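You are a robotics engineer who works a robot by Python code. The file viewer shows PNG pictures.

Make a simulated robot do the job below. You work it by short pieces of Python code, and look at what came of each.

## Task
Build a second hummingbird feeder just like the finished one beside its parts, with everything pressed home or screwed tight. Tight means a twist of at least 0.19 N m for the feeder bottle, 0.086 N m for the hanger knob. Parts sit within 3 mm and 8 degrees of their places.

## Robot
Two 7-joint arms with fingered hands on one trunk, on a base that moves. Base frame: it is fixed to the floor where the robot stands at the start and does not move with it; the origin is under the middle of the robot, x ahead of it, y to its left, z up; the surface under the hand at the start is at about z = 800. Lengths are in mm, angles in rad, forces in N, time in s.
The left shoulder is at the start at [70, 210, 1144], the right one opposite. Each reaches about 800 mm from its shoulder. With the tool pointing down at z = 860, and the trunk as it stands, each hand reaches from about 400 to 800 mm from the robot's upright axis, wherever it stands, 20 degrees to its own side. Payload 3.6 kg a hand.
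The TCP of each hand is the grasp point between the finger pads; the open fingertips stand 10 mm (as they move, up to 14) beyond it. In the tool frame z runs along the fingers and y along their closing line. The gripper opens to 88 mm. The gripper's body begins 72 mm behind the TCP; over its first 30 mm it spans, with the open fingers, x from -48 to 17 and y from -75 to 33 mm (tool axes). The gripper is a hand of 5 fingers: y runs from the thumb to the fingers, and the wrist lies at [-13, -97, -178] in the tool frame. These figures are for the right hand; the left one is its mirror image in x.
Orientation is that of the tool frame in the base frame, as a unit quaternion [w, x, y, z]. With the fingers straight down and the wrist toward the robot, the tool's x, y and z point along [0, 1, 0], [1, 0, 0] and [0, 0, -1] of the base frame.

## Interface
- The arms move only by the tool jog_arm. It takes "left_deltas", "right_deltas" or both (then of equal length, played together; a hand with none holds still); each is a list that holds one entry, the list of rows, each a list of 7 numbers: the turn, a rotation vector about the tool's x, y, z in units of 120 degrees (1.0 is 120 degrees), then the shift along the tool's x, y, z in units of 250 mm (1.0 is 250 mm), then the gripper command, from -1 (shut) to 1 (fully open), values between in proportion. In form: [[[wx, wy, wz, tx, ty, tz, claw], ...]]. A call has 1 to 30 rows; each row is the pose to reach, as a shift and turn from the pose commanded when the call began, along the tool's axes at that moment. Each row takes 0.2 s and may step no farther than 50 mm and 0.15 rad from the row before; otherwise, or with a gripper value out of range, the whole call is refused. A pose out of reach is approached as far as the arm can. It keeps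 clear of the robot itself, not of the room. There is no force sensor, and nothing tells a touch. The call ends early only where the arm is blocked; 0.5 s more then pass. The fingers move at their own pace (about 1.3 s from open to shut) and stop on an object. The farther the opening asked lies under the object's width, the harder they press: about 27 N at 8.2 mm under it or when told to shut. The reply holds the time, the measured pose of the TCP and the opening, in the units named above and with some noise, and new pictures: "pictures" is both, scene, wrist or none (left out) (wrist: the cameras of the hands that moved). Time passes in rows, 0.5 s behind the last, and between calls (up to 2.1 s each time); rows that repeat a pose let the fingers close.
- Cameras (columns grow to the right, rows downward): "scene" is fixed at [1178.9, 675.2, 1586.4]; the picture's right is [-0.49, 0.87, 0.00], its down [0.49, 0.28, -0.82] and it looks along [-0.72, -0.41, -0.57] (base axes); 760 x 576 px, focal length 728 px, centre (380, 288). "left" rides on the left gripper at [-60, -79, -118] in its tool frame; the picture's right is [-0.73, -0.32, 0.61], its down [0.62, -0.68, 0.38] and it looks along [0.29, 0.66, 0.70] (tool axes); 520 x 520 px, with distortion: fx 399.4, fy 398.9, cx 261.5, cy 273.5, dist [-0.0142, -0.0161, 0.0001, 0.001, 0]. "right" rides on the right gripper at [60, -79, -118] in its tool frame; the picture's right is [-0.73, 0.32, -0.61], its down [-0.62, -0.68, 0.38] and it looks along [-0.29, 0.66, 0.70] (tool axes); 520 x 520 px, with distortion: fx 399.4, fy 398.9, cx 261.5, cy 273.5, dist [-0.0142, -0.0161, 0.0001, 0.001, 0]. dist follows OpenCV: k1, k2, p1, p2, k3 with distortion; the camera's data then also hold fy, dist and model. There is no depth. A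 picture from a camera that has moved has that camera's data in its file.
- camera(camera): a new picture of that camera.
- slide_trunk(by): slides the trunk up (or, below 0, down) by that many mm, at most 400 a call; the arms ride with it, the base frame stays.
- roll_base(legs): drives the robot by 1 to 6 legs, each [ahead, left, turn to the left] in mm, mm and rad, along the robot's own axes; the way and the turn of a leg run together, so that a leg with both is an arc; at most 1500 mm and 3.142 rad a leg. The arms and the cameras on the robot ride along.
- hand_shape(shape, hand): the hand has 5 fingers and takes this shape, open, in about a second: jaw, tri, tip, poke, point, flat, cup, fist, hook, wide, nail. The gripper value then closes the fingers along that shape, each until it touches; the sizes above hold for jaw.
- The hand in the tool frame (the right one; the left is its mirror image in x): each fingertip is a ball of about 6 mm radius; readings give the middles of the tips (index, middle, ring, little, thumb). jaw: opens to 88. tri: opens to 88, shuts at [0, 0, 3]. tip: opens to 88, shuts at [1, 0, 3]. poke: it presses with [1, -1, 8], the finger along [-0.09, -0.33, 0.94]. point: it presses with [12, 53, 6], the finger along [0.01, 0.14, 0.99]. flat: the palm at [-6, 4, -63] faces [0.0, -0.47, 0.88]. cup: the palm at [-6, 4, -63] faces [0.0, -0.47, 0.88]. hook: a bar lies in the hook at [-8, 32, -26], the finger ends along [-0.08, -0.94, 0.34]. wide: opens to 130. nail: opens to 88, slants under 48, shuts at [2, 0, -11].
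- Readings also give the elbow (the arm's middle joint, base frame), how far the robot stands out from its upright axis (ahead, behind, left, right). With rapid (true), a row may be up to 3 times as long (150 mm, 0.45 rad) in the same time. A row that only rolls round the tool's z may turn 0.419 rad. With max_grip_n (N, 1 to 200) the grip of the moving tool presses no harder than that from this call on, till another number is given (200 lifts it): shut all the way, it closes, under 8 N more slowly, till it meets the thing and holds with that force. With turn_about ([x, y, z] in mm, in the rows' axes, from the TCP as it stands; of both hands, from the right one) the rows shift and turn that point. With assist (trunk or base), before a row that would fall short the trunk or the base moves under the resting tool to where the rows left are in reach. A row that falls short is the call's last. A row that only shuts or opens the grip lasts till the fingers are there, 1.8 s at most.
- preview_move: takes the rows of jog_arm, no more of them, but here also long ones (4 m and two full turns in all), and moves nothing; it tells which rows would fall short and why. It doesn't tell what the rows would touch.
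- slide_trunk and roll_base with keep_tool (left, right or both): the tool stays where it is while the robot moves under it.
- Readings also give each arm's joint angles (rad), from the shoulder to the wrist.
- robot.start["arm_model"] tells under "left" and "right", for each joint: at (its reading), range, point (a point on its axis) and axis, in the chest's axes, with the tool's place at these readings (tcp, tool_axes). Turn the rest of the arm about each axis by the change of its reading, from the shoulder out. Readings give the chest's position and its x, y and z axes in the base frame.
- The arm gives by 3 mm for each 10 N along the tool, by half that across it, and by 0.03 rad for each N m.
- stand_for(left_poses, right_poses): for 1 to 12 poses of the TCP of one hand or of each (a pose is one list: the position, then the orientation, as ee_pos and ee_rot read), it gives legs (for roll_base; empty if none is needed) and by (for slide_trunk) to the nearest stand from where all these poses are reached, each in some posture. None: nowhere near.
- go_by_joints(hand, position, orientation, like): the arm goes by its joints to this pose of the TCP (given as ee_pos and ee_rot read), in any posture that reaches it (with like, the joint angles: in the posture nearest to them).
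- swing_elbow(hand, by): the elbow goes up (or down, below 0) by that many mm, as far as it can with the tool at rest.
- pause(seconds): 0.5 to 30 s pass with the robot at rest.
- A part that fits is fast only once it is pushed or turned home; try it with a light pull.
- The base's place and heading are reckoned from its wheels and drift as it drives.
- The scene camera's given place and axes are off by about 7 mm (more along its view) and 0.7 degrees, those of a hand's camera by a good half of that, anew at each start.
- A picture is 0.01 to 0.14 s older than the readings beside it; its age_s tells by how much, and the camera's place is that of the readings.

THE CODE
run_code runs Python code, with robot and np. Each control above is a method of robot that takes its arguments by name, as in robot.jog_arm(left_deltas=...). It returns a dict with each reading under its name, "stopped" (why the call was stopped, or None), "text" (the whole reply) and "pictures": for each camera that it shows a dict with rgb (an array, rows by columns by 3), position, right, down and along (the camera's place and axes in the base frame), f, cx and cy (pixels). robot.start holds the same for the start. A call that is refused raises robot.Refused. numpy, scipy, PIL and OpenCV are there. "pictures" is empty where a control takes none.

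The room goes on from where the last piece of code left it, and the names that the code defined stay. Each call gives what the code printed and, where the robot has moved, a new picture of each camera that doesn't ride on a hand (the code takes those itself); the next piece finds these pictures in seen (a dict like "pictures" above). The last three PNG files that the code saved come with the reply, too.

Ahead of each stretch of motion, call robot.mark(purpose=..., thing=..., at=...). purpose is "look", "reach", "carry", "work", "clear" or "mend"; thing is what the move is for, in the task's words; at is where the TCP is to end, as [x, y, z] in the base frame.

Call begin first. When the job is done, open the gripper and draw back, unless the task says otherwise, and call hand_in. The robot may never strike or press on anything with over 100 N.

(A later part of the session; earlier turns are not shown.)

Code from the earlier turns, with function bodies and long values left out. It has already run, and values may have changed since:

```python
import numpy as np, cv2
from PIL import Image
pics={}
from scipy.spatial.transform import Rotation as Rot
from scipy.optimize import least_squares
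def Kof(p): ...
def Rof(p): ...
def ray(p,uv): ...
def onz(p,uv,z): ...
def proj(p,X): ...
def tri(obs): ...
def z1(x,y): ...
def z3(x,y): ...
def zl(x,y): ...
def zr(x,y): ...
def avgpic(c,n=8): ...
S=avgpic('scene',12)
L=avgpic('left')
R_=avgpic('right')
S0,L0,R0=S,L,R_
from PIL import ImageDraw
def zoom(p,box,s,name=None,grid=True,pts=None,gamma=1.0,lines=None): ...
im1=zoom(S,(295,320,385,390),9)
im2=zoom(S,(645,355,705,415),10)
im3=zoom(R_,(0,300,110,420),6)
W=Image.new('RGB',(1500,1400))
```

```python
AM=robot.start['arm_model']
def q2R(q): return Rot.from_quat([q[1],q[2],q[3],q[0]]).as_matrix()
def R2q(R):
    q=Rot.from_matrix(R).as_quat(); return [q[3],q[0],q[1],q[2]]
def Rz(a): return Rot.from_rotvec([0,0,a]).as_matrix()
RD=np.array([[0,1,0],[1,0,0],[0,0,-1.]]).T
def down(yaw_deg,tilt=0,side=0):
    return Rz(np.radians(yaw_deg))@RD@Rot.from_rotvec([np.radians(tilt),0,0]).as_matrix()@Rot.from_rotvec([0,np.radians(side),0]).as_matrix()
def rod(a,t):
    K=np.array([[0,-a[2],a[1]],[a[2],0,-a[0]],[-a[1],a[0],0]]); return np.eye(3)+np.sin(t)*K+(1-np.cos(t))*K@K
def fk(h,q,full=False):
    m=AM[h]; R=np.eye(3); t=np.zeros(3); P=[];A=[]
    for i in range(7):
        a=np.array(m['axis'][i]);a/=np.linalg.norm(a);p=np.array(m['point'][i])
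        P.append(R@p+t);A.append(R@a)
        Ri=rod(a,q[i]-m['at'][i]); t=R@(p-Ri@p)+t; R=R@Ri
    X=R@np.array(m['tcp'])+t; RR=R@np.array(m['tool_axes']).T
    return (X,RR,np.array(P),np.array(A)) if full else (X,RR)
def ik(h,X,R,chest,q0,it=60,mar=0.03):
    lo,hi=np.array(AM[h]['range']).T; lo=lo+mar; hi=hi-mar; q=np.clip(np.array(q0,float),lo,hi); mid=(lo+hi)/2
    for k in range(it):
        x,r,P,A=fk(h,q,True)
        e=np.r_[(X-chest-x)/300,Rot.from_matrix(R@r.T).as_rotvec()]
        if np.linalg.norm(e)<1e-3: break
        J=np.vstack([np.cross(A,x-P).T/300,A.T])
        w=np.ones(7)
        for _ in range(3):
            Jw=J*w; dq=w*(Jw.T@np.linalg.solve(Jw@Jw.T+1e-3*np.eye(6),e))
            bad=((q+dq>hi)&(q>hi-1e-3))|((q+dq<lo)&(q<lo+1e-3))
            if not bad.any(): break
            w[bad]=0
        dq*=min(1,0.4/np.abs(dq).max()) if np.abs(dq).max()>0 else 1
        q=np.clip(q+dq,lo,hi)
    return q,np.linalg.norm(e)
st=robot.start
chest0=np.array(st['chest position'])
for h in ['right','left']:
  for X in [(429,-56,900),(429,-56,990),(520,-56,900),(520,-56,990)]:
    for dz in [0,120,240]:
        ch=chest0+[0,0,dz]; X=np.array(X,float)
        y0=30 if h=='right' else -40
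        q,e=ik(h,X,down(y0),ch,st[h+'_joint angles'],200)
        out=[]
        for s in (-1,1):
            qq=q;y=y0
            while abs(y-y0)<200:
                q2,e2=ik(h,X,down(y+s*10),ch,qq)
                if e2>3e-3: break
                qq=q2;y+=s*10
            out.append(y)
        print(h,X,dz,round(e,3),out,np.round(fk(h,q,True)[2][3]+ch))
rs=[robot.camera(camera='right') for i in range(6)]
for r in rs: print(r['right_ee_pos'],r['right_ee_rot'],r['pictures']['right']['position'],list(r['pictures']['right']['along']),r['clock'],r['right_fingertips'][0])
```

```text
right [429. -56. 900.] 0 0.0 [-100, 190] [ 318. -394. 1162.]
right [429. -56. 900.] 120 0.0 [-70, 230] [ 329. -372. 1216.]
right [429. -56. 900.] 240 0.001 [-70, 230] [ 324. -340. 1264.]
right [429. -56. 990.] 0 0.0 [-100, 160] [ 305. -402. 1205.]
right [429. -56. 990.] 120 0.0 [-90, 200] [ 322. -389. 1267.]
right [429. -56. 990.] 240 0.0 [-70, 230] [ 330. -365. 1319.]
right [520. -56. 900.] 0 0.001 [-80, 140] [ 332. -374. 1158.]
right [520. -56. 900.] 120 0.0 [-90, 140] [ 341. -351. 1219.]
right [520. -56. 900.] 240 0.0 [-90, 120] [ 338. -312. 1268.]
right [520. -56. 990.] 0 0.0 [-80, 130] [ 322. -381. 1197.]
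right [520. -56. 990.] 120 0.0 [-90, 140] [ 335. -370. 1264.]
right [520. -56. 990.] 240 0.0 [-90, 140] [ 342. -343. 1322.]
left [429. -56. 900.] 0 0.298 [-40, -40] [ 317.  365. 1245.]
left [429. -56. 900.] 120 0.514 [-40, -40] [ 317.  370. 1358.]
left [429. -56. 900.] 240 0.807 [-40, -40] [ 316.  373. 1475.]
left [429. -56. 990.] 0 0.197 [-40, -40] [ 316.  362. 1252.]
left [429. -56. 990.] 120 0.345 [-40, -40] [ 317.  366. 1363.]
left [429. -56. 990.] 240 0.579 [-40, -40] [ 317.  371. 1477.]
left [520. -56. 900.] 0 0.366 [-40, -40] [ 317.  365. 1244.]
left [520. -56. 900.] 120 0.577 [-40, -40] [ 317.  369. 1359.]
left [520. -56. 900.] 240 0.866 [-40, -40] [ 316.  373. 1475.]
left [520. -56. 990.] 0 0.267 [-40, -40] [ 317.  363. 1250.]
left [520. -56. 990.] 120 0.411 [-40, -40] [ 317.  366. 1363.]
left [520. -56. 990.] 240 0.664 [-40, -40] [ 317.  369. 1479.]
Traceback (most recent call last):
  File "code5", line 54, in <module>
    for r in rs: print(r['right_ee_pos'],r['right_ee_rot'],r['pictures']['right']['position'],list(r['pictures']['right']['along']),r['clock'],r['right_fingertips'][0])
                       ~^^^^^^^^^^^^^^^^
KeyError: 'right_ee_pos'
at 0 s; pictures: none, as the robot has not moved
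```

```python
rs=[robot.camera(camera='right') for i in range(6)]
print(rs[0].keys(), rs[0]['text'])
for r in rs: print(r['pictures']['right']['position'],list(r['pictures']['right']['along']))
qr=st['right_joint angles']
for sg in [(1,1,-1,1,-1,1,-1)]:
    qm=np.array(qr)*sg; print(fk('left',qm)[0],fk('right',qr)[0])
for X,y0 in [((429,-56,900),-60),((429,0,830),-90),((221,654,815),40),((221,654,815),70),((659,208,920),0),((398,155,840),-20)]:
    for dz in [0,120]:
        ch=chest0+[0,0,dz]; X=np.array(X,float);h='left'
        q,e=ik(h,X,down(y0),ch,qm,200)
        out=[]
        for s in (-1,1):
            qq=q;y=y0
            while abs(y-y0)<200:
                q2,e2=ik(h,X,down(y+s*10),ch,qq)
                if e2>3e-3: break
                qq=q2;y+=s*10
            out.append(y)
        print(h,X,dz,round(e,3),out,np.round(q,2).tolist(),np.round(fk(h,q,True)[2][3]+ch))
```

```text
dict_keys(['stopped', 'text', 'taken', 'pictures']) taken
[ 462.4   58.4 1209.3] [np.float64(0.6562), np.float64(-0.2909), np.float64(-0.6961)]
[ 462.4   58.4 1209.3] [np.float64(0.6562), np.float64(-0.2909), np.float64(-0.6961)]
[ 462.4   58.4 1209.3] [np.float64(0.6562), np.float64(-0.2909), np.float64(-0.6961)]
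[ 462.4   58.4 1209.3] [np.float64(0.6562), np.float64(-0.2909), np.float64(-0.6961)]
[ 462.4   58.4 1209.3] [np.float64(0.6562), np.float64(-0.2909), np.float64(-0.6961)]
[ 462.4   58.4 1209.3] [np.float64(0.6562), np.float64(-0.2909), np.float64(-0.6961)]
[ 333.6  614.7 -140. ] [537.   -6.1 -49.6]
left [429. -56. 900.] 0 0.885 [-60, -60] [2.38, -0.37, 2.54, 2.48, -1.42, -1.38, -2.83] [ 288.  114. 1340.]
left [429. -56. 900.] 120 0.568 [-60, -60] [1.18, -0.37, 2.54, 0.06, -2.47, -0.99, -0.98] [ 332.  114. 1132.]
left [429.   0. 830.] 0 0.481 [-90, -90] [1.61, -0.37, 2.54, 1.07, -1.58, -1.38, -2.31] [ 363.  114. 1132.]
left [429.   0. 830.] 120 0.341 [-90, -90] [1.32, -0.37, 2.54, 0.89, -1.5, -1.2, -2.36] [ 348.  114. 1170.]
left [221. 654. 815.] 0 0.0 [-60, 210] [1.69, 0.66, 2.09, 1.76, -0.85, -1.18, -2.05] [ 298.  418. 1157.]
left [221. 654. 815.] 120 0.0 [0, 200] [1.36, 0.78, 2.49, 1.48, -0.68, -1.03, -2.17] [ 268.  438. 1199.]
left [221. 654. 815.] 0 0.0 [-60, 210] [1.62, 0.47, 2.09, 1.87, -0.67, -0.9, -1.6] [ 333.  372. 1144.]
left [221. 654. 815.] 120 0.0 [0, 200] [1.33, 0.57, 2.42, 1.59, -0.42, -0.78, -1.74] [ 308.  391. 1186.]
left [659. 208. 920.] 0 0.033 [-70, 0] [2.01, -0.37, 2.54, 1.36, -1.55, -0.54, -1.1] [ 345.  114. 1246.]
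left [659. 208. 920.] 120 0.0 [-70, 0] [1.73, -0.35, 2.54, 1.25, -1.17, -0.42, -1.41] [ 364.  119. 1288.]
left [398. 155. 840.] 0 0.286 [-20, -20] [1.96, -0.37, 2.54, 2.33, -0.83, -1.36, -2.51] [ 350.  114. 1232.]
left [398. 155. 840.] 120 0.269 [-20, -20] [1.53, -0.37, 2.54, 1.98, -0.57, -1.33, -2.5] [ 362.  114. 1228.]
at 0 s; pictures: none, as the robot has not moved
```

```python
import itertools
xr,Rr=fk('right',qr); M=np.diag([1,-1,1.])
best=[]
for sg in itertools.product([1,-1],repeat=7):
    x,R=fk('left',np.array(qr)*sg); best.append((np.linalg.norm(x-M@xr)+100*np.linalg.norm(R-M@Rr@np.diag([-1,1,1.])),sg))
best.sort(); print(best[:2]); qm=np.array(qr)*best[0][1]
for X,y0 in [((429,-56,900),-60),((429,0,830),-90),((221,654,815),40),((659,208,920),0),((398,155,840),-20),((384,418,1072),0)]:
    for dz in [0,120]:
        ch=chest0+[0,0,dz]; X=np.array(X,float);h='left'
        q,e=ik(h,X,down(y0),ch,qm,200)
        out=[]
        for s in (-1,1):
            qq=q;y=y0
            while abs(y-y0)<200:
                q2,e2=ik(h,X,down(y+s*10),ch,qq)
                if e2>3e-3: break
                qq=q2;y+=s*10
            out.append(y)
        print(h,X,dz,round(e,3),out,np.round(q,2).tolist(),np.round(fk(h,q,True)[2][3]+ch))
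```

```text
[(np.float64(3.593523192639726), (1, 1, 1, 1, 1, 1, 1)), (np.float64(164.46337879352478), (1, 1, -1, -1, 1, -1, -1))]
left [429. -56. 900.] 0 0.0 [-170, 60] [1.65, 0.43, -1.87, 2.0, 1.08, -0.77, 0.76] [ 361.  314. 1159.]
left [429. -56. 900.] 120 0.0 [-180, 60] [1.46, 0.35, -2.06, 1.83, 0.74, -0.6, 0.93] [ 365.  290. 1217.]
left [429.   0. 830.] 0 0.001 [-190, 90] [1.56, 0.54, -2.01, 1.83, 1.75, -0.54, -0.46] [ 347.  345. 1130.]
left [429.   0. 830.] 120 0.0 [-190, 80] [1.59, 0.2, -2.53, 1.57, 0.19, 0.14, 1.23] [ 375.  254. 1246.]
left [221. 654. 815.] 0 0.0 [-60, 200] [1.93, 2.32, -2.12, 1.76, 1.06, -0.74, 0.35] [-103.  451. 1063.]
left [221. 654. 815.] 120 0.0 [-30, 100] [2.21, 2.31, -2.52, 1.48, 0.94, -0.5, 0.32] [ -70.  448. 1128.]
left [659. 208. 920.] 0 0.0 [-80, 80] [1.67, 0.68, -1.88, 1.41, 1.17, -0.89, 0.94] [ 326.  382. 1160.]
left [659. 208. 920.] 120 0.001 [-70, 80] [1.48, 0.59, -1.99, 1.25, 1.01, -0.67, 1.09] [ 339.  358. 1228.]
left [398. 155. 840.] 0 0.0 [-220, 60] [1.58, 1.04, -2.12, 2.4, 0.47, -0.99, 1.4] [ 247.  462. 1131.]
left [398. 155. 840.] 120 0.0 [-220, 50] [1.3, 0.88, -2.21, 2.12, 0.1, -0.87, 1.64] [ 272.  432. 1192.]
left [ 384.  418. 1072.] 0 0.0 [-80, 100] [1.98, 1.79, -1.54, 2.19, 1.5, -1.38, 0.4] [  34.  516. 1129.]
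left [ 384.  418. 1072.] 120 0.0 [-80, 150] [1.92, 1.9, -1.9, 2.26, 1.23, -1.05, 0.43] [   6.  509. 1231.]
at 0 s; pictures: none, as the robot has not moved
```

```python
np.set_printoptions(precision=2,suppress=True,linewidth=170)
P={'S0':S0,'L0':L0,'R0':R0}; CAM={'S0':'scene','L0':'left','R0':'right'}
cal={'scene':np.zeros(6),'left':np.zeros(6),'right':np.zeros(6)}
def corr(p,c):
    R=Rof(p); q=dict(p); R2=Rot.from_rotvec(c[:3]/1000).as_matrix()@R
    q['right'],q['down'],q['along']=R2; q['position']=np.array(p['position'])+c[3:]@R
    return q
def C(n): return corr(P[n],cal[CAM[n]])
OBS={ # point name -> {picture: uv}
'f1':{'S0':(210.7,376.5),'R0':(52.2,358.5)},
'fa':{'S0':(82.7,380.3),'R0':(238.5,348.7)},
'fb':{'S0':(35.9,401.4),'R0':(272.3,318.3)},
'fc':{'S0':(66.2,356.9),'R0':(272.8,399.0)},
'fneck':{'S0':(53.5,383.2),'R0':(267.3,359.0)},
'p0':{'S0':(217.9,328.7),'R0':(44.8,507.6)},
'neck':{'S0':(268.5,458.8),'L0':(451.2,101.0)},
'bt1':{'S0':(284.8,490.5),'L0':(403.3,121.5)},
'bt2':{'S0':(228.8,475.8),'L0':(448.3,69.2)},
'bt3':{'S0':(320.0,421.0),'L0':(495.5,156.5)},
'bt4':{'S0':(186.3,391.6),'R0':(92.0,351.5)},
'bt5':{'S0':(202.0,370.5),'R0':(70.0,402.5)},
'btop':{'S0':(258.6,393.8),'L0':(414.7,13.0)},
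'sp1':{'S0':(76.2,420.8),'R0':(221.7,305.5)},
'sp2':{'S0':(109.0,366.7),'R0':(215.8,405.0)},
}
SAMEZ=[['fa','fb','fc'],['bt1','bt2','bt3','bt4','bt5'],['sp1','sp2']]
PT={}
def BA(sig=0.4,verbose=True,extra=None):
    global cal
    names=[n for n in OBS if len(OBS[n])>=2]
    hp=[k for k in P if CAM[k]!='scene' and any(k in OBS[n] for n in names)]
    X0=[tri([(C(k),np.array(uv)) for k,uv in OBS[n].items()])[0] for n in names]
    x0=np.r_[cal['scene'],cal['left'],cal['right'],np.zeros(6*len(hp)),np.ravel(X0)]
    byp={k:[i for i,n in enumerate(names) if k in OBS[n]] for k in P}
    uvs={k:np.array([OBS[names[i]][k] for i in byp[k]]) for k in P}
    def unpack(x):
        c={'scene':x[:6],'left':x[6:12],'right':x[12:18]}
        d={k:x[18+6*i:24+6*i] for i,k in enumerate(hp)}
        return c,d,x[18+6*len(hp):].reshape(-1,3)
    def f(x,show=False):
        c,d,X=unpack(x); r=[c['scene']/[9,9,9,5,5,9],c['left']/[5,5,5,3,3,4],c['right']/[5,5,5,3,3,4]]
        for k in P:
            if not byp[k]: continue
            e=proj(corr(P[k],c[CAM[k]]+d.get(k,0)),X[byp[k]])-uvs[k]
            r.append(e.ravel()/sig)
            if k in d: r.append(d[k]/POSESIG)
            if show: print(k,'rms %.2f'%np.sqrt((e**2).mean()),'worst',names[byp[k][np.abs(e).max(1).argmax()]],np.abs(e).max().round(2),d.get(k,''))
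        D=dict(zip(names,X))
        for g in SAMEZ:
            z=np.array([D[n][2] for n in g if n in D])
            if len(z)>1: r.append((z-z.mean())/0.2)
        if extra: r.append(extra(D))
        return np.concatenate(r)
    s=least_squares(f,x0,loss='soft_l1',f_scale=2.5)
    c,d,X=unpack(s.x); cal={k:v.copy() for k,v in c.items()}
    sd=np.sqrt(np.diag(np.linalg.inv(s.jac.T@s.jac))); cs,_,Xs=unpack(sd)
    PT.update(zip(names,X)); DP.update(d)
    if verbose:
        f(s.x,True)
        for k in cal: print(k,cal[k],'+-',cs[k])
        for n,a,b in zip(names,X,Xs): print(n,a,b)
DP={}; POSESIG=np.array([1,1,1,.3,.3,.3])
BA()
s=C('S0')
def ang(v): return np.degrees(np.arctan2(v[1],v[0]))
zp=PT['p0'][2]
ports=onz(s,[(217.9,328.7),(254,313.4),(234.3,294.6),(199,309.5)],zp); pc=ports.mean(0); print('ports',ports,pc,[(ang(p-pc),np.linalg.norm(p-pc)) for p in ports])
sp=onz(s,[(108.3,273.7),(163.5,283.7),(128.3,321.5)],820); rc=(sp[0]+sp[2])/2; print('spokes',rc,[(ang(p-rc),np.linalg.norm(p-rc)) for p in sp])
fc=(PT['fb']+PT['fc'])/2; print(fc,[(n,ang(PT[n]-fc),np.linalg.norm((PT[n]-fc)[:2])) for n in ['fa','fb','fc','sp1','sp2']])
```

```text
S0 rms 0.14 worst bt1 0.34 
L0 rms 0.13 worst bt1 0.25 [ 0.01  0.04 -0.07 -0.01  0.01 -0.03]
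R0 rms 0.06 worst fb 0.11 [-0.08  0.01 -0.03  0.01 -0.01  0.03]
scene [  9.79  -1.86 -11.01   0.59   1.92   7.89] +- [4.16 3.87 4.67 4.14 4.14 8.24]
left [ 0.14  0.94 -1.77 -1.26  1.28 -5.47] +- [4.04 4.29 4.16 2.58 2.62 3.53]
right [-2.11  0.16 -0.69  0.85 -0.75  5.6 ] +- [4.65 4.38 4.18 2.65 2.58 3.74]
f1 [581.65  43.18 836.65] [3.37 3.2  4.66]
fa [ 691.66 -104.09  852.95] [4.01 4.12 4.63]
fb [ 755.4  -128.67  852.96] [4.39 4.37 4.63]
fc [ 666.68 -167.2   853.  ] [3.98 4.59 4.64]
fneck [ 710.68 -148.12  843.06] [4.19 4.5  4.76]
p0 [488.05 -19.13 840.07] [3.25 3.53 4.97]
neck [662.51 208.46 823.22] [3.49 2.62 4.77]
bt1 [693.26 256.15 819.53] [3.65 2.57 4.77]
bt2 [709.65 177.96 819.59] [3.75 2.73 4.78]
bt3 [566.74 229.1  819.56] [3.07 2.55 4.78]
bt4 [611.99  18.19 819.54] [3.53 3.37 4.78]
bt5 [563.97   7.46 819.57] [3.38 3.41 4.78]
btop [663.27 208.18 943.66] [3.41 2.47 3.78]
sp1 [740.83 -71.53 828.88] [4.25 4.   4.78]
sp2 [ 634.2  -117.69  828.92] [3.78 4.25 4.79]
ports [[488.14 -19.36 840.07]
 [426.48   7.42 840.07]
 [399.23 -55.96 840.07]
 [462.32 -81.48 840.07]] [444.04 -37.35 840.07] [(np.float64(22.188495828519564), np.float64(47.62240621891927)), (np.float64(111.41962261009301), np.float64(48.09228927385107)), (np.float64(-157.43749895038601), np.float64(48.5235365899447)), (np.float64(-67.50596803013191), np.float64(47.77189727775431))]
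spokes [ 482.49 -255.78  820.  ] [(np.float64(-122.5770583590549), np.float64(83.18367182325656)), (np.float64(147.59190162886262), np.float64(82.24138017946899)), (np.float64(57.42294164094509), np.float64(83.18367182325656))]
[ 711.04 -147.93  852.98] [('fa', np.float64(113.84717785527388), np.float64(47.9348147499028)), ('fb', np.float64(23.47441895410931), np.float64(48.362407043664696)), ('fc', np.float64(-156.52558104589065), np.float64(48.36240704366459)), ('sp1', np.float64(68.69787217461294), np.float64(82.00564261195292)), ('sp2', np.float64(158.51776588681156), np.float64(82.5755107256192))]
at 0 s; pictures: none, as the robot has not moved
```

```python
def circ(c,r,n=60,z=None):
    t=np.linspace(0,2*np.pi,n); c=np.array(c,float)
    return np.c_[c[0]+r*np.cos(t),c[1]+r*np.sin(t),np.full(n,c[2] if z is None else z)]
def tips(r,h): return np.array(r[h+'_ee_pos'])+np.array(r[h+'_fingertips'])@q2R(r[h+'_ee_rot']).T
s=C('S0')
a=zoom(s,(110,90,260,245),6,pts=proj(s,tips(st,'right')),gamma=.7); b=zoom(s,(470,120,580,280),6,pts=proj(s,tips(st,'left')),gamma=.7)
W=Image.new('RGB',(1570,960)); W.paste(a,(0,0)); W.paste(b,(905,0)); W.save('a.png')
a=zoom(C('R0'),(160,160,520,520),2,pts=proj(C('R0'),tips(st,'right')),gamma=.6); b=zoom(C('L0'),(0,160,360,520),2,pts=proj(C('L0'),tips(st,'left')),gamma=.6)
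W=Image.new('RGB',(1440,720)); W.paste(a,(0,0)); W.paste(b,(720,0)); W.save('b.png')
pts=np.vstack([circ(pc,66,z=826),circ(pc,19,30,z=842),circ(pc,13.5,30,z=842),circ(rc,82.5),circ(rc,26,30,z=823),circ(rc,20,30,z=823),circ(ports[0],7,12)])
zoom(s,(60,255,280,360),7,'c.png',pts=proj(s,pts))
```

```text
at 0 s; pictures: a.png, b.png, c.png
```

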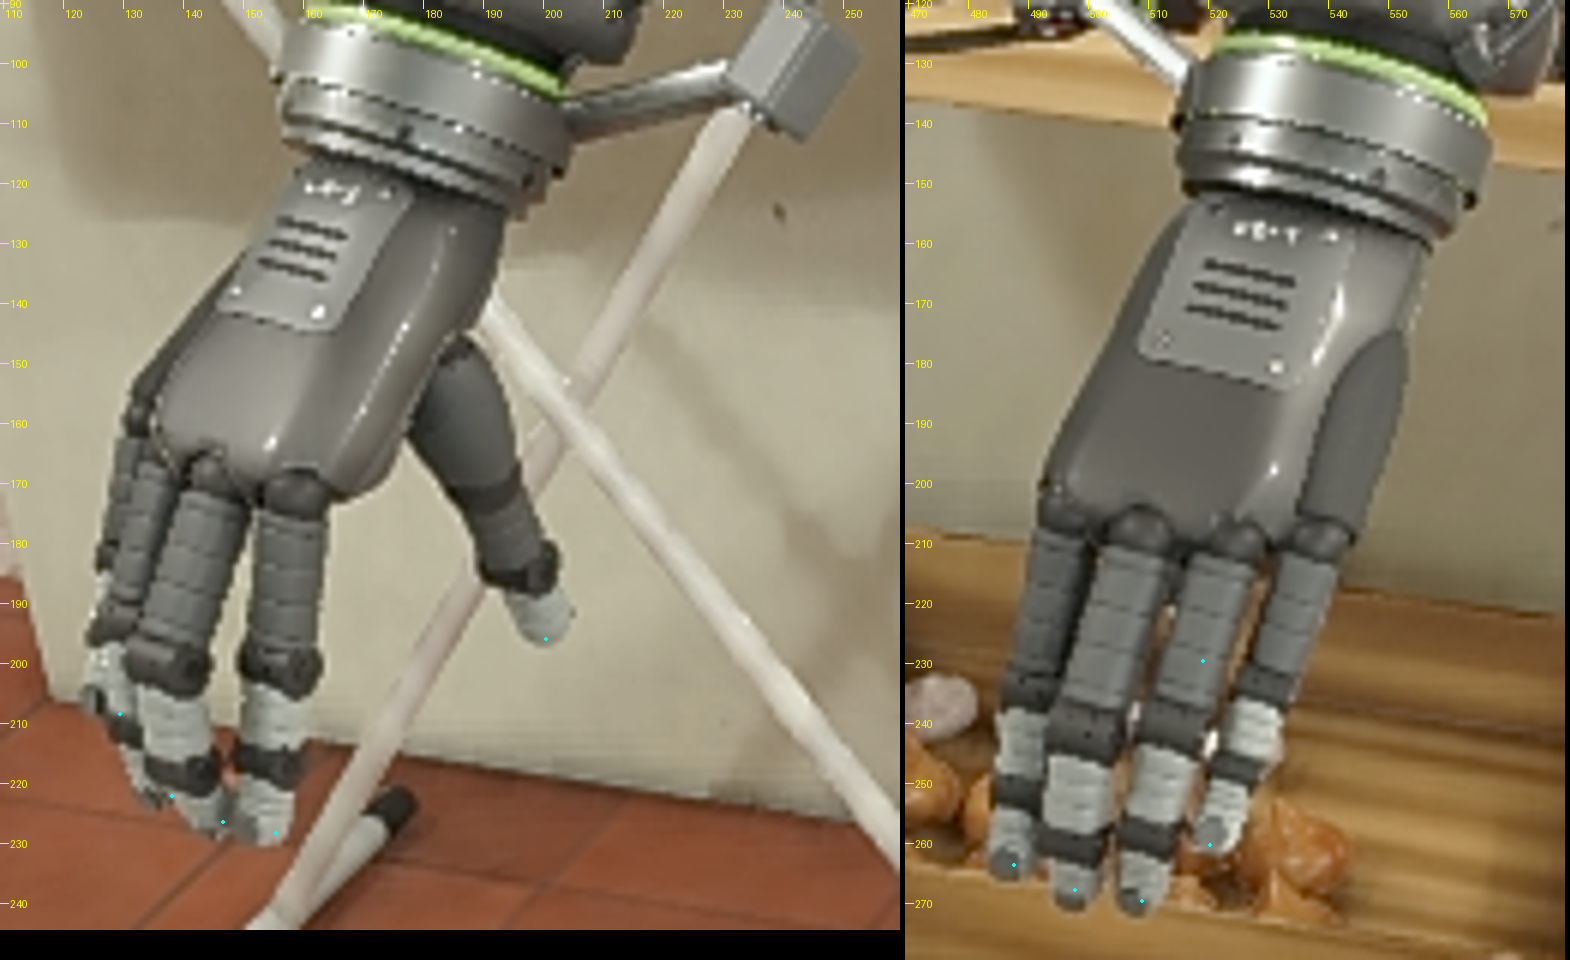

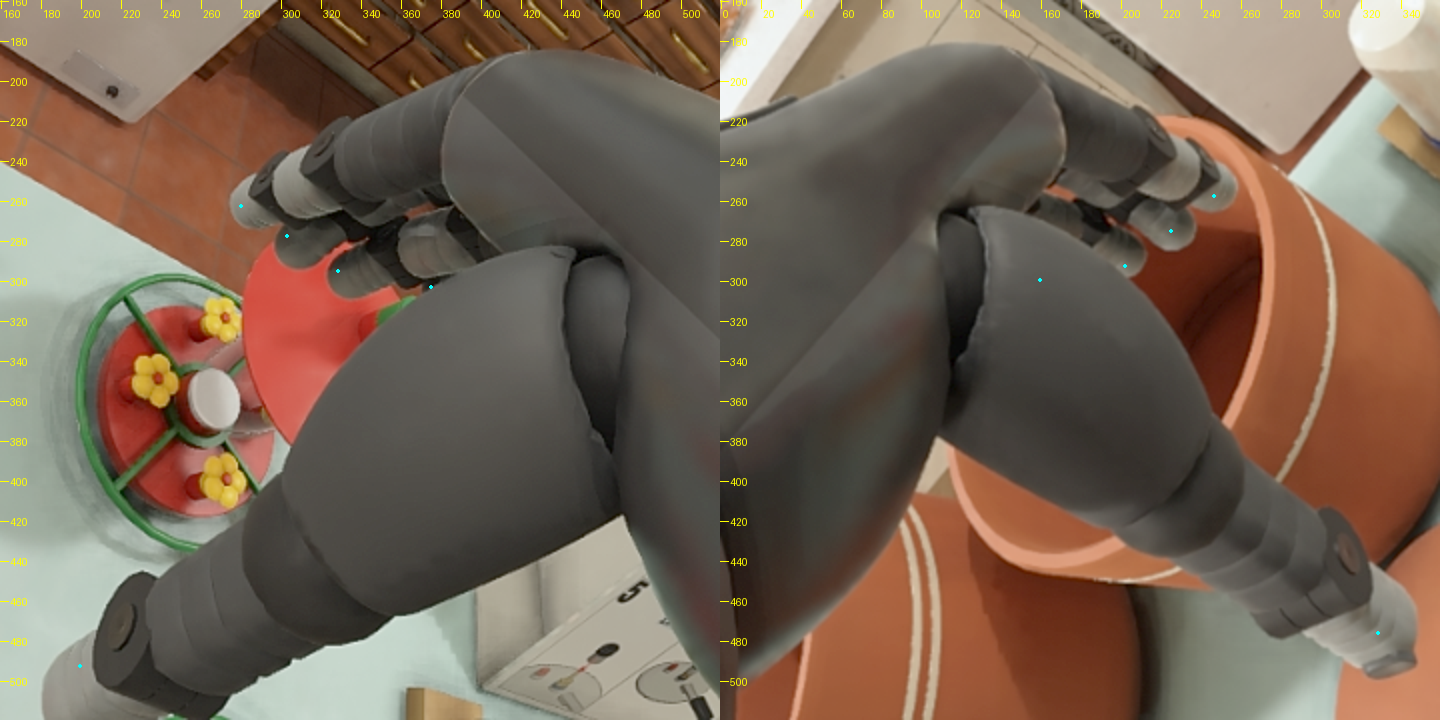

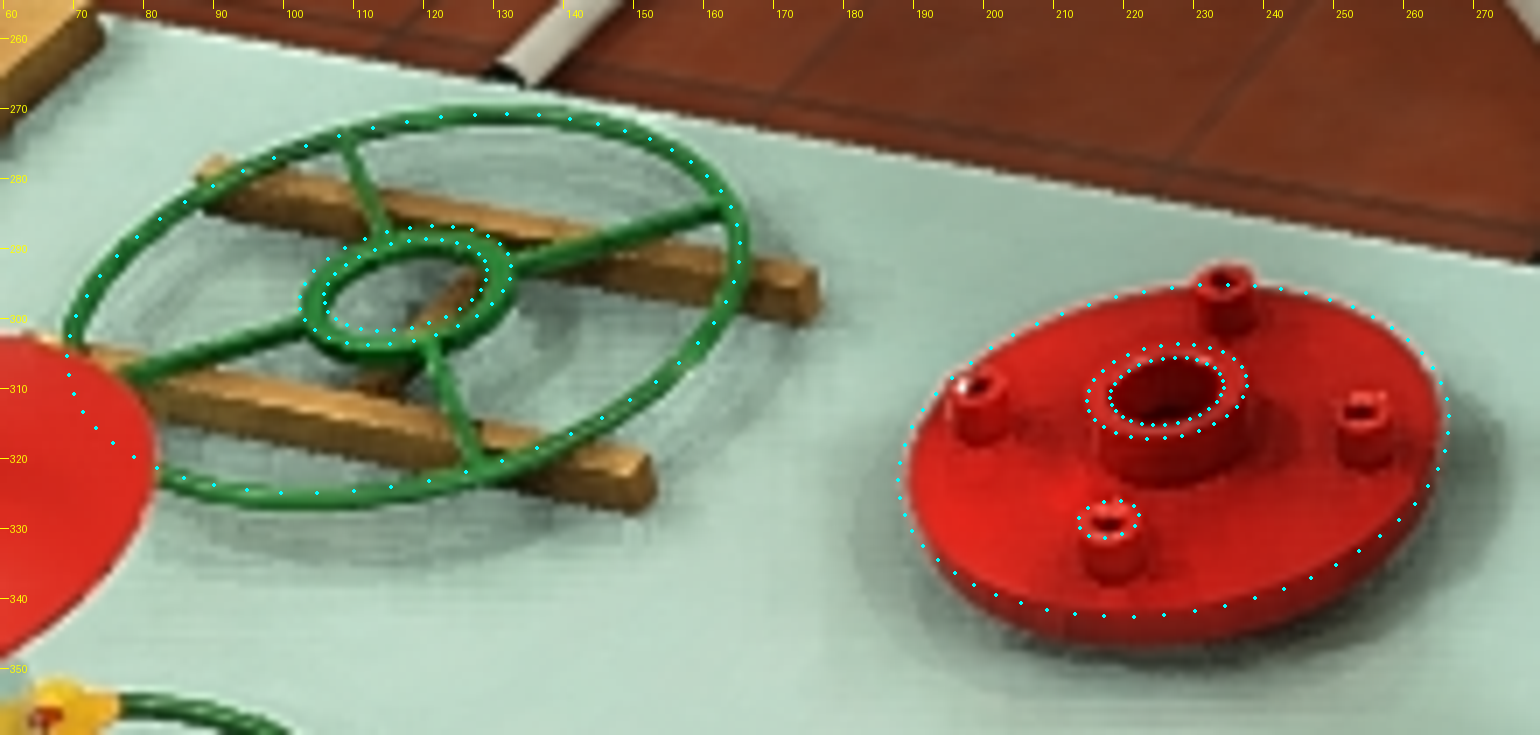

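```python
from scipy.spatial.transform import Slerp
from scipy.interpolate import PchipInterpolator
CMD={h:[np.array(st[h+'_ee_pos'],float),q2R(st[h+'_ee_rot']),88.] for h in ['left','right']}
LAST=st; LOG=[]
def pose(h,r=None):
    r=r or LAST; return np.array(r[h+'_ee_pos'],float),q2R(r[h+'_ee_rot'])
def yawof(R): return np.degrees(np.arctan2(R[1,1],R[0,1]))
def report(r,hs):
    for h in hs:
        x,R=pose(h,r); d=Rot.from_matrix(R@CMD[h][1].T).as_rotvec()
        print(f"{h} t={r['clock']:.1f} pos {x} yaw {yawof(R):.1f} dpos {x-CMD[h][0]} drot(mrad) {np.round(d*1000,0)} w {r[h+'_grip_width']} q {np.round(r[h+'_joint angles'],2).tolist()} stopped {r['stopped']}")
def rows_of(h,traj):
    x0,R0,_=CMD[h]
    return [list(map(float,np.r_[Rot.from_matrix(R0.T@R).as_rotvec()/np.radians(120),R0.T@(x-x0)/250,np.clip(w/44-1,-1,1)])) for x,R,w in traj]
def plan(h,wps,v=40,om=0.13,start=None,ease=True,n=None):
    """wps: (pos,R,width) with None = as before; smooth path through them, v mm a row"""
    cur=list(start or CMD[h]); L=[tuple(cur)]
    for w in wps:
        cur=[np.array(w[0],float) if w[0] is not None else cur[0],w[1] if w[1] is not None else cur[1],w[2] if w[2] is not None else cur[2]]; L.append(tuple(cur))
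    X=np.array([l[0] for l in L]); RR=Rot.from_matrix([l[1] for l in L]); Wd=np.array([l[2] for l in L],float)
    vv=np.broadcast_to(v,len(wps))
    dt=np.maximum(np.maximum(np.linalg.norm(np.diff(X,axis=0),axis=1)/vv,(RR[1:]*RR[:-1].inv()).magnitude()/om),0.3)
    T=np.r_[0,np.cumsum(dt)]; fx=PchipInterpolator(T,X); fr=Slerp(T,RR)
    N=n or max(1,int(np.ceil(T[-1]+(1.5 if ease and T[-1]>1.5 else 0))))
    while True:
        sp=np.ones(N)
        if ease and N>=4: sp[0]=sp[-1]=0.4; sp[1]=sp[-2]=0.85
        t=np.minimum(np.cumsum(sp)/sp.sum()*T[-1],T[-1]); t0=np.r_[0,t]
        xs=fx(t0); rs=fr(t0)
        if np.linalg.norm(np.diff(xs,axis=0),axis=1).max()<49 and (rs[1:]*rs[:-1].inv()).magnitude().max()<0.147: break
        N+=1
    return [(xs[i+1],rs[i+1].as_matrix(),float(np.interp(t[i],T,Wd))) for i in range(N)]
def play(tr,quiet=False,**kw):
    global LAST
    n=max(len(t) for t in tr.values()); tr={h:list(t)+[t[-1]]*(n-len(t)) for h,t in tr.items()}
    for i in range(0,n,30):
        a={h+'_deltas':[rows_of(h,t[i:i+30])] for h,t in tr.items()}
        r=robot.jog_arm(**a,pictures='none',**kw); LAST=r; LOG.append(r)
        for h,t in tr.items(): CMD[h]=list(t[i:i+30][-1])
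        if r['stopped']:
            print('STOPPED',r['text']); break
    if not quiet: report(r,tr.keys())
    return r
def move(h,wps,v=40,om=0.13,**kw): return play({h:plan(h,wps,v,om)},**kw)
def prev(h,traj):
    k=max(1,int(np.ceil(len(traj)/30))); t=traj[::-1][::k][::-1]
    r=robot.preview_move(**{h+'_deltas':[rows_of(h,t)]}); print(r['text'])
def snap(name,cam,n=4):
    p=avgpic(cam,n); P[name]=p; CAM[name]=cam; p['rd']=LAST; return C(name)
def mark(purpose,thing,at): robot.mark(purpose=purpose,thing=thing,at=[float(round(a,1)) for a in at])
mark('reach','perch ring',(482,-256,825))
tr=plan('right',[((492,-215,965),down(9),76)])
prev('right',plan('right',[((492,-215,965),down(9),76),((482,-256,825),down(12.5),76)]))
r=robot.hand_shape(shape='tri',hand='right'); LAST=r; print(r['text'])
r=play({'right':tr}); print(r['text'])
p=snap('R1','right'); s1=snap('S1','scene')
zoom(p,(0,0,520,520),2,'a.png')
```

```text
every row is in reach
right fingertips at the last pose, as now bent (base frame): [[526.0, -241.0, 823.0], [530.0, -255.0, 822.0], [533.0, -268.0, 825.0], [534.0, -281.0, 841.0], [431.0, -267.0, 824.0]]
clock: 0.9
left_ee_pos: [384.1, 417.8, 1072.2]
left_ee_rot: [0.0, 0.707, 0.707, -0.002]
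left_grip_width: 87.8
left_shape: jaw
left_fingertips: [[-5.6, 48.4, 1.8], [8.9, 50.2, 2.6], [23.4, 49.9, 0.7], [35.8, 47.8, -15.9], [0.2, -50.1, 1.8]]
left_joint angles: [-1.059, 1.353, 1.529, 2.192, 1.494, -1.414, 0.408]
left_elbow: [36.6, 514.7, 1122.0]
right_ee_pos: [542.5, -3.1, 1092.0]
right_ee_rot: [0.0, 0.707, 0.708, 0.0]
right_grip_width: 86.0
right_shape: tri
right_fingertips: [[7.1, 48.7, 2.3], [-7.4, 50.1, 2.7], [-21.7, -7.8, -41.6], [-31.0, -8.4, -45.8], [0.0, -48.9, 1.3]]
right_joint angles: [1.99, 0.361, -1.682, 1.7, 1.333, -1.412, 1.37]
right_elbow: [341.0, -292.6, 1261.1]
trunk travel left (down, up): [-679.0, 261.0]
robot x, y, heading: [1.0, 1.5, -0.003]
stands out: [606.0, 267.0, 579.0, 350.0]
chest position: [3.4, 1.3, 1143.6]
chest axes: [[1.0, 0.0, -0.0022], [0.0, 1.0, -0.0014], [0.0022, 0.0014, 1.0]]
right t=3.8 pos [ 487.8 -219.2  964.6] yaw 8.8 dpos [-4.2 -4.2 -0.4] drot(mrad) [ 6.  0. -4.] w 76.0 q [2.09, 1.1, -2.17, 2.2, 1.09, -0.96, 1.12] stopped None
clock: 3.8
left_ee_pos: [385.4, 416.7, 1071.9]
left_ee_rot: [0.0, 0.707, 0.707, -0.002]
left_grip_width: 87.8
left_shape: jaw
left_fingertips: [[-5.6, 48.4, 1.8], [8.9, 50.2, 2.6], [23.4, 49.9, 0.7], [35.8, 47.8, -15.9], [0.2, -50.1, 1.8]]
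left_joint angles: [-1.059, 1.354, 1.529, 2.189, 1.496, -1.414, 0.407]
left_elbow: [36.6, 514.7, 1122.0]
right_ee_pos: [487.8, -219.2, 964.6]
right_ee_rot: [-0.002, 0.651, 0.759, 0.002]
right_grip_width: 76.0
right_shape: tri
right_fingertips: [[6.4, 40.8, 5.4], [-7.0, 43.9, 2.7], [-20.4, -6.3, -47.5], [-30.2, -6.8, -52.3], [0.1, -44.8, 2.5]]
right_joint angles: [2.089, 1.096, -2.171, 2.196, 1.093, -0.96, 1.117]
right_elbow: [218.1, -473.8, 1212.4]
right joints allow a turn about the tool's z of: [1.745, -2.094]
trunk travel left (down, up): [-679.0, 261.0]
robot x, y, heading: [1.0, 1.5, -0.003]
stands out: [552.0, 267.0, 578.0, 545.0]
chest position: [1.3, 0.5, 1141.9]
chest axes: [[1.0, 0.0, -0.0017], [0.0, 1.0, -0.0005], [0.0017, 0.0005, 1.0]]
at 4 s; pictures: scene, a.png
```

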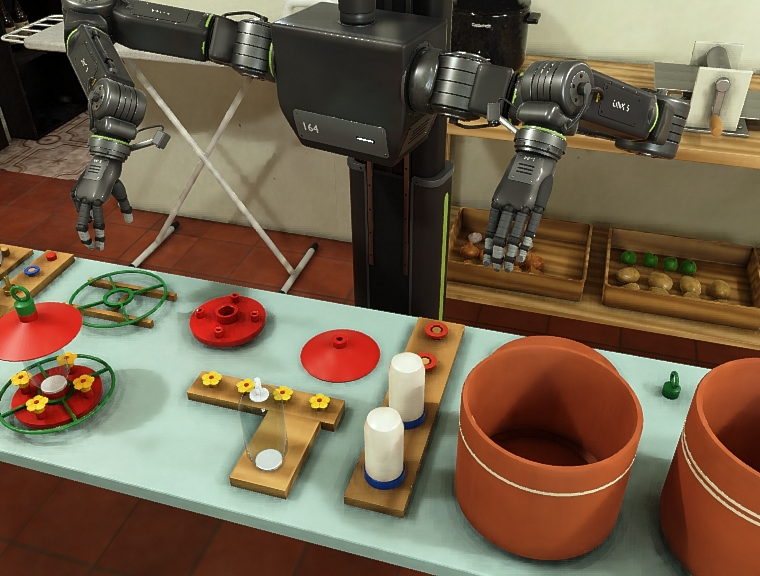

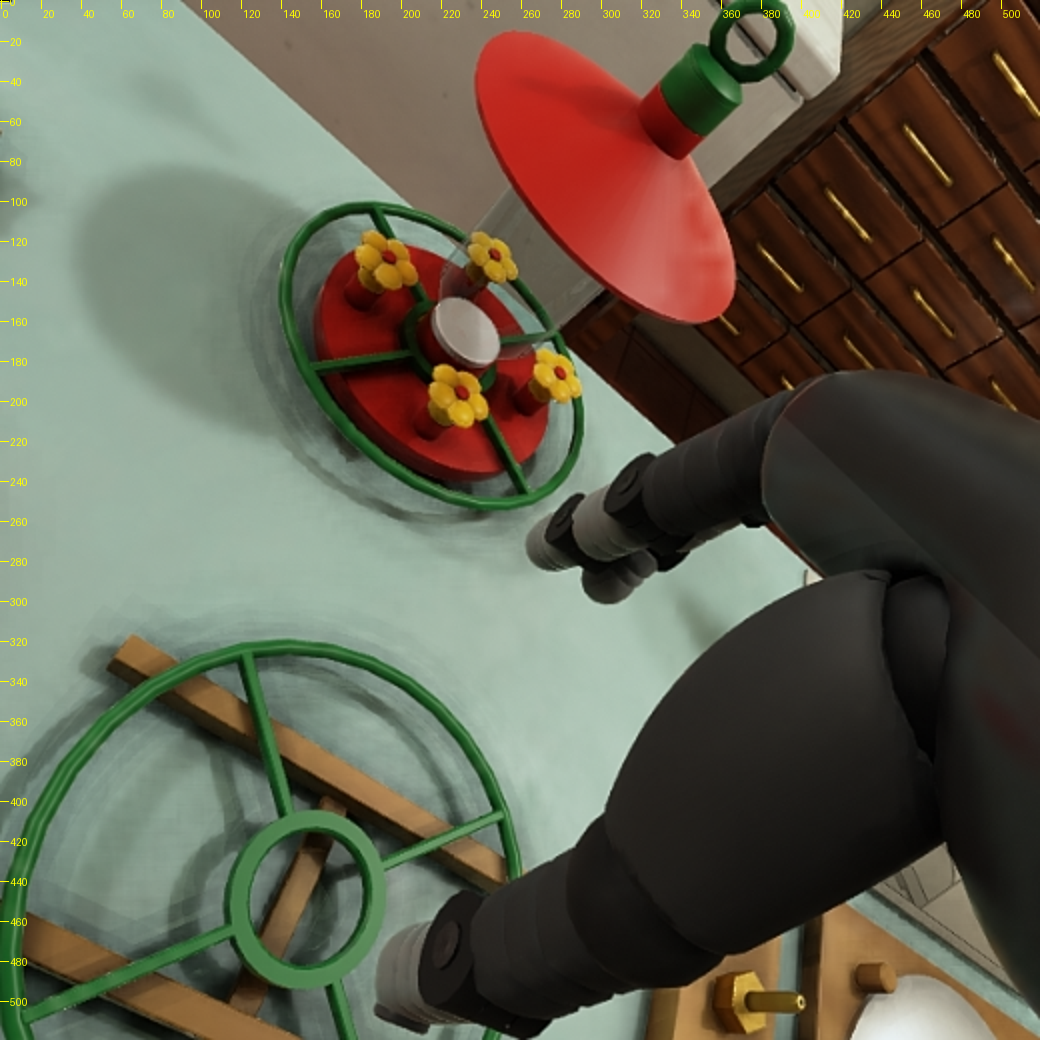

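```python
CT={'right':(np.array([60,-79,-118.]),None),'left':(np.array([-60,-79,-118.]),None)}
for h,n in (('right','R0'),('left','L0')):
    x,R=pose(h,st); p=st['pictures'].get(h,P[n]); CT[h]=(R.T@(P[n]['position']-x),Rof(P[n])@R)
print(CT)
def tcp_from_pic(p,h):
    R=CT[h][1].T@Rof(p); R=R.T; return p['position']-R@CT[h][0],R
x,R=tcp_from_pic(P['R1'],'right'); print(x,yawof(R), P['R1']['position'])
r=robot.camera(camera='right')['pictures']['right']; print(r['position'],tcp_from_pic(r,'right')[0])
p=C('R1')
zoom(p,(130,90,300,260),7,'a.png',pts=proj(p,[PT[n] for n in ['fa','fb','fc','fneck','sp1','sp2']]),gamma=.8)
zoom(p,(0,310,270,520),5,'b.png')
zoom(p,(230,0,410,170),6,'c.png')
```

```text
{'right': (array([  61.61,  -79.81, -117.  ]), array([[-0.73,  0.32, -0.61],
       [-0.62, -0.68,  0.38],
       [-0.29,  0.66,  0.7 ]])), 'left': (array([ -60.13,  -77.93, -116.61]), array([[-0.73, -0.32,  0.61],
       [ 0.62, -0.68,  0.38],
       [ 0.29,  0.66,  0.69]]))}
[ 488.87 -218.11  965.01] 8.925500236167277 [ 400.4 -170.2 1082.2]
[ 400.4 -170.2 1082.2] [ 488.87 -218.11  965.01]
at 4 s; pictures: a.png, b.png, c.png
```

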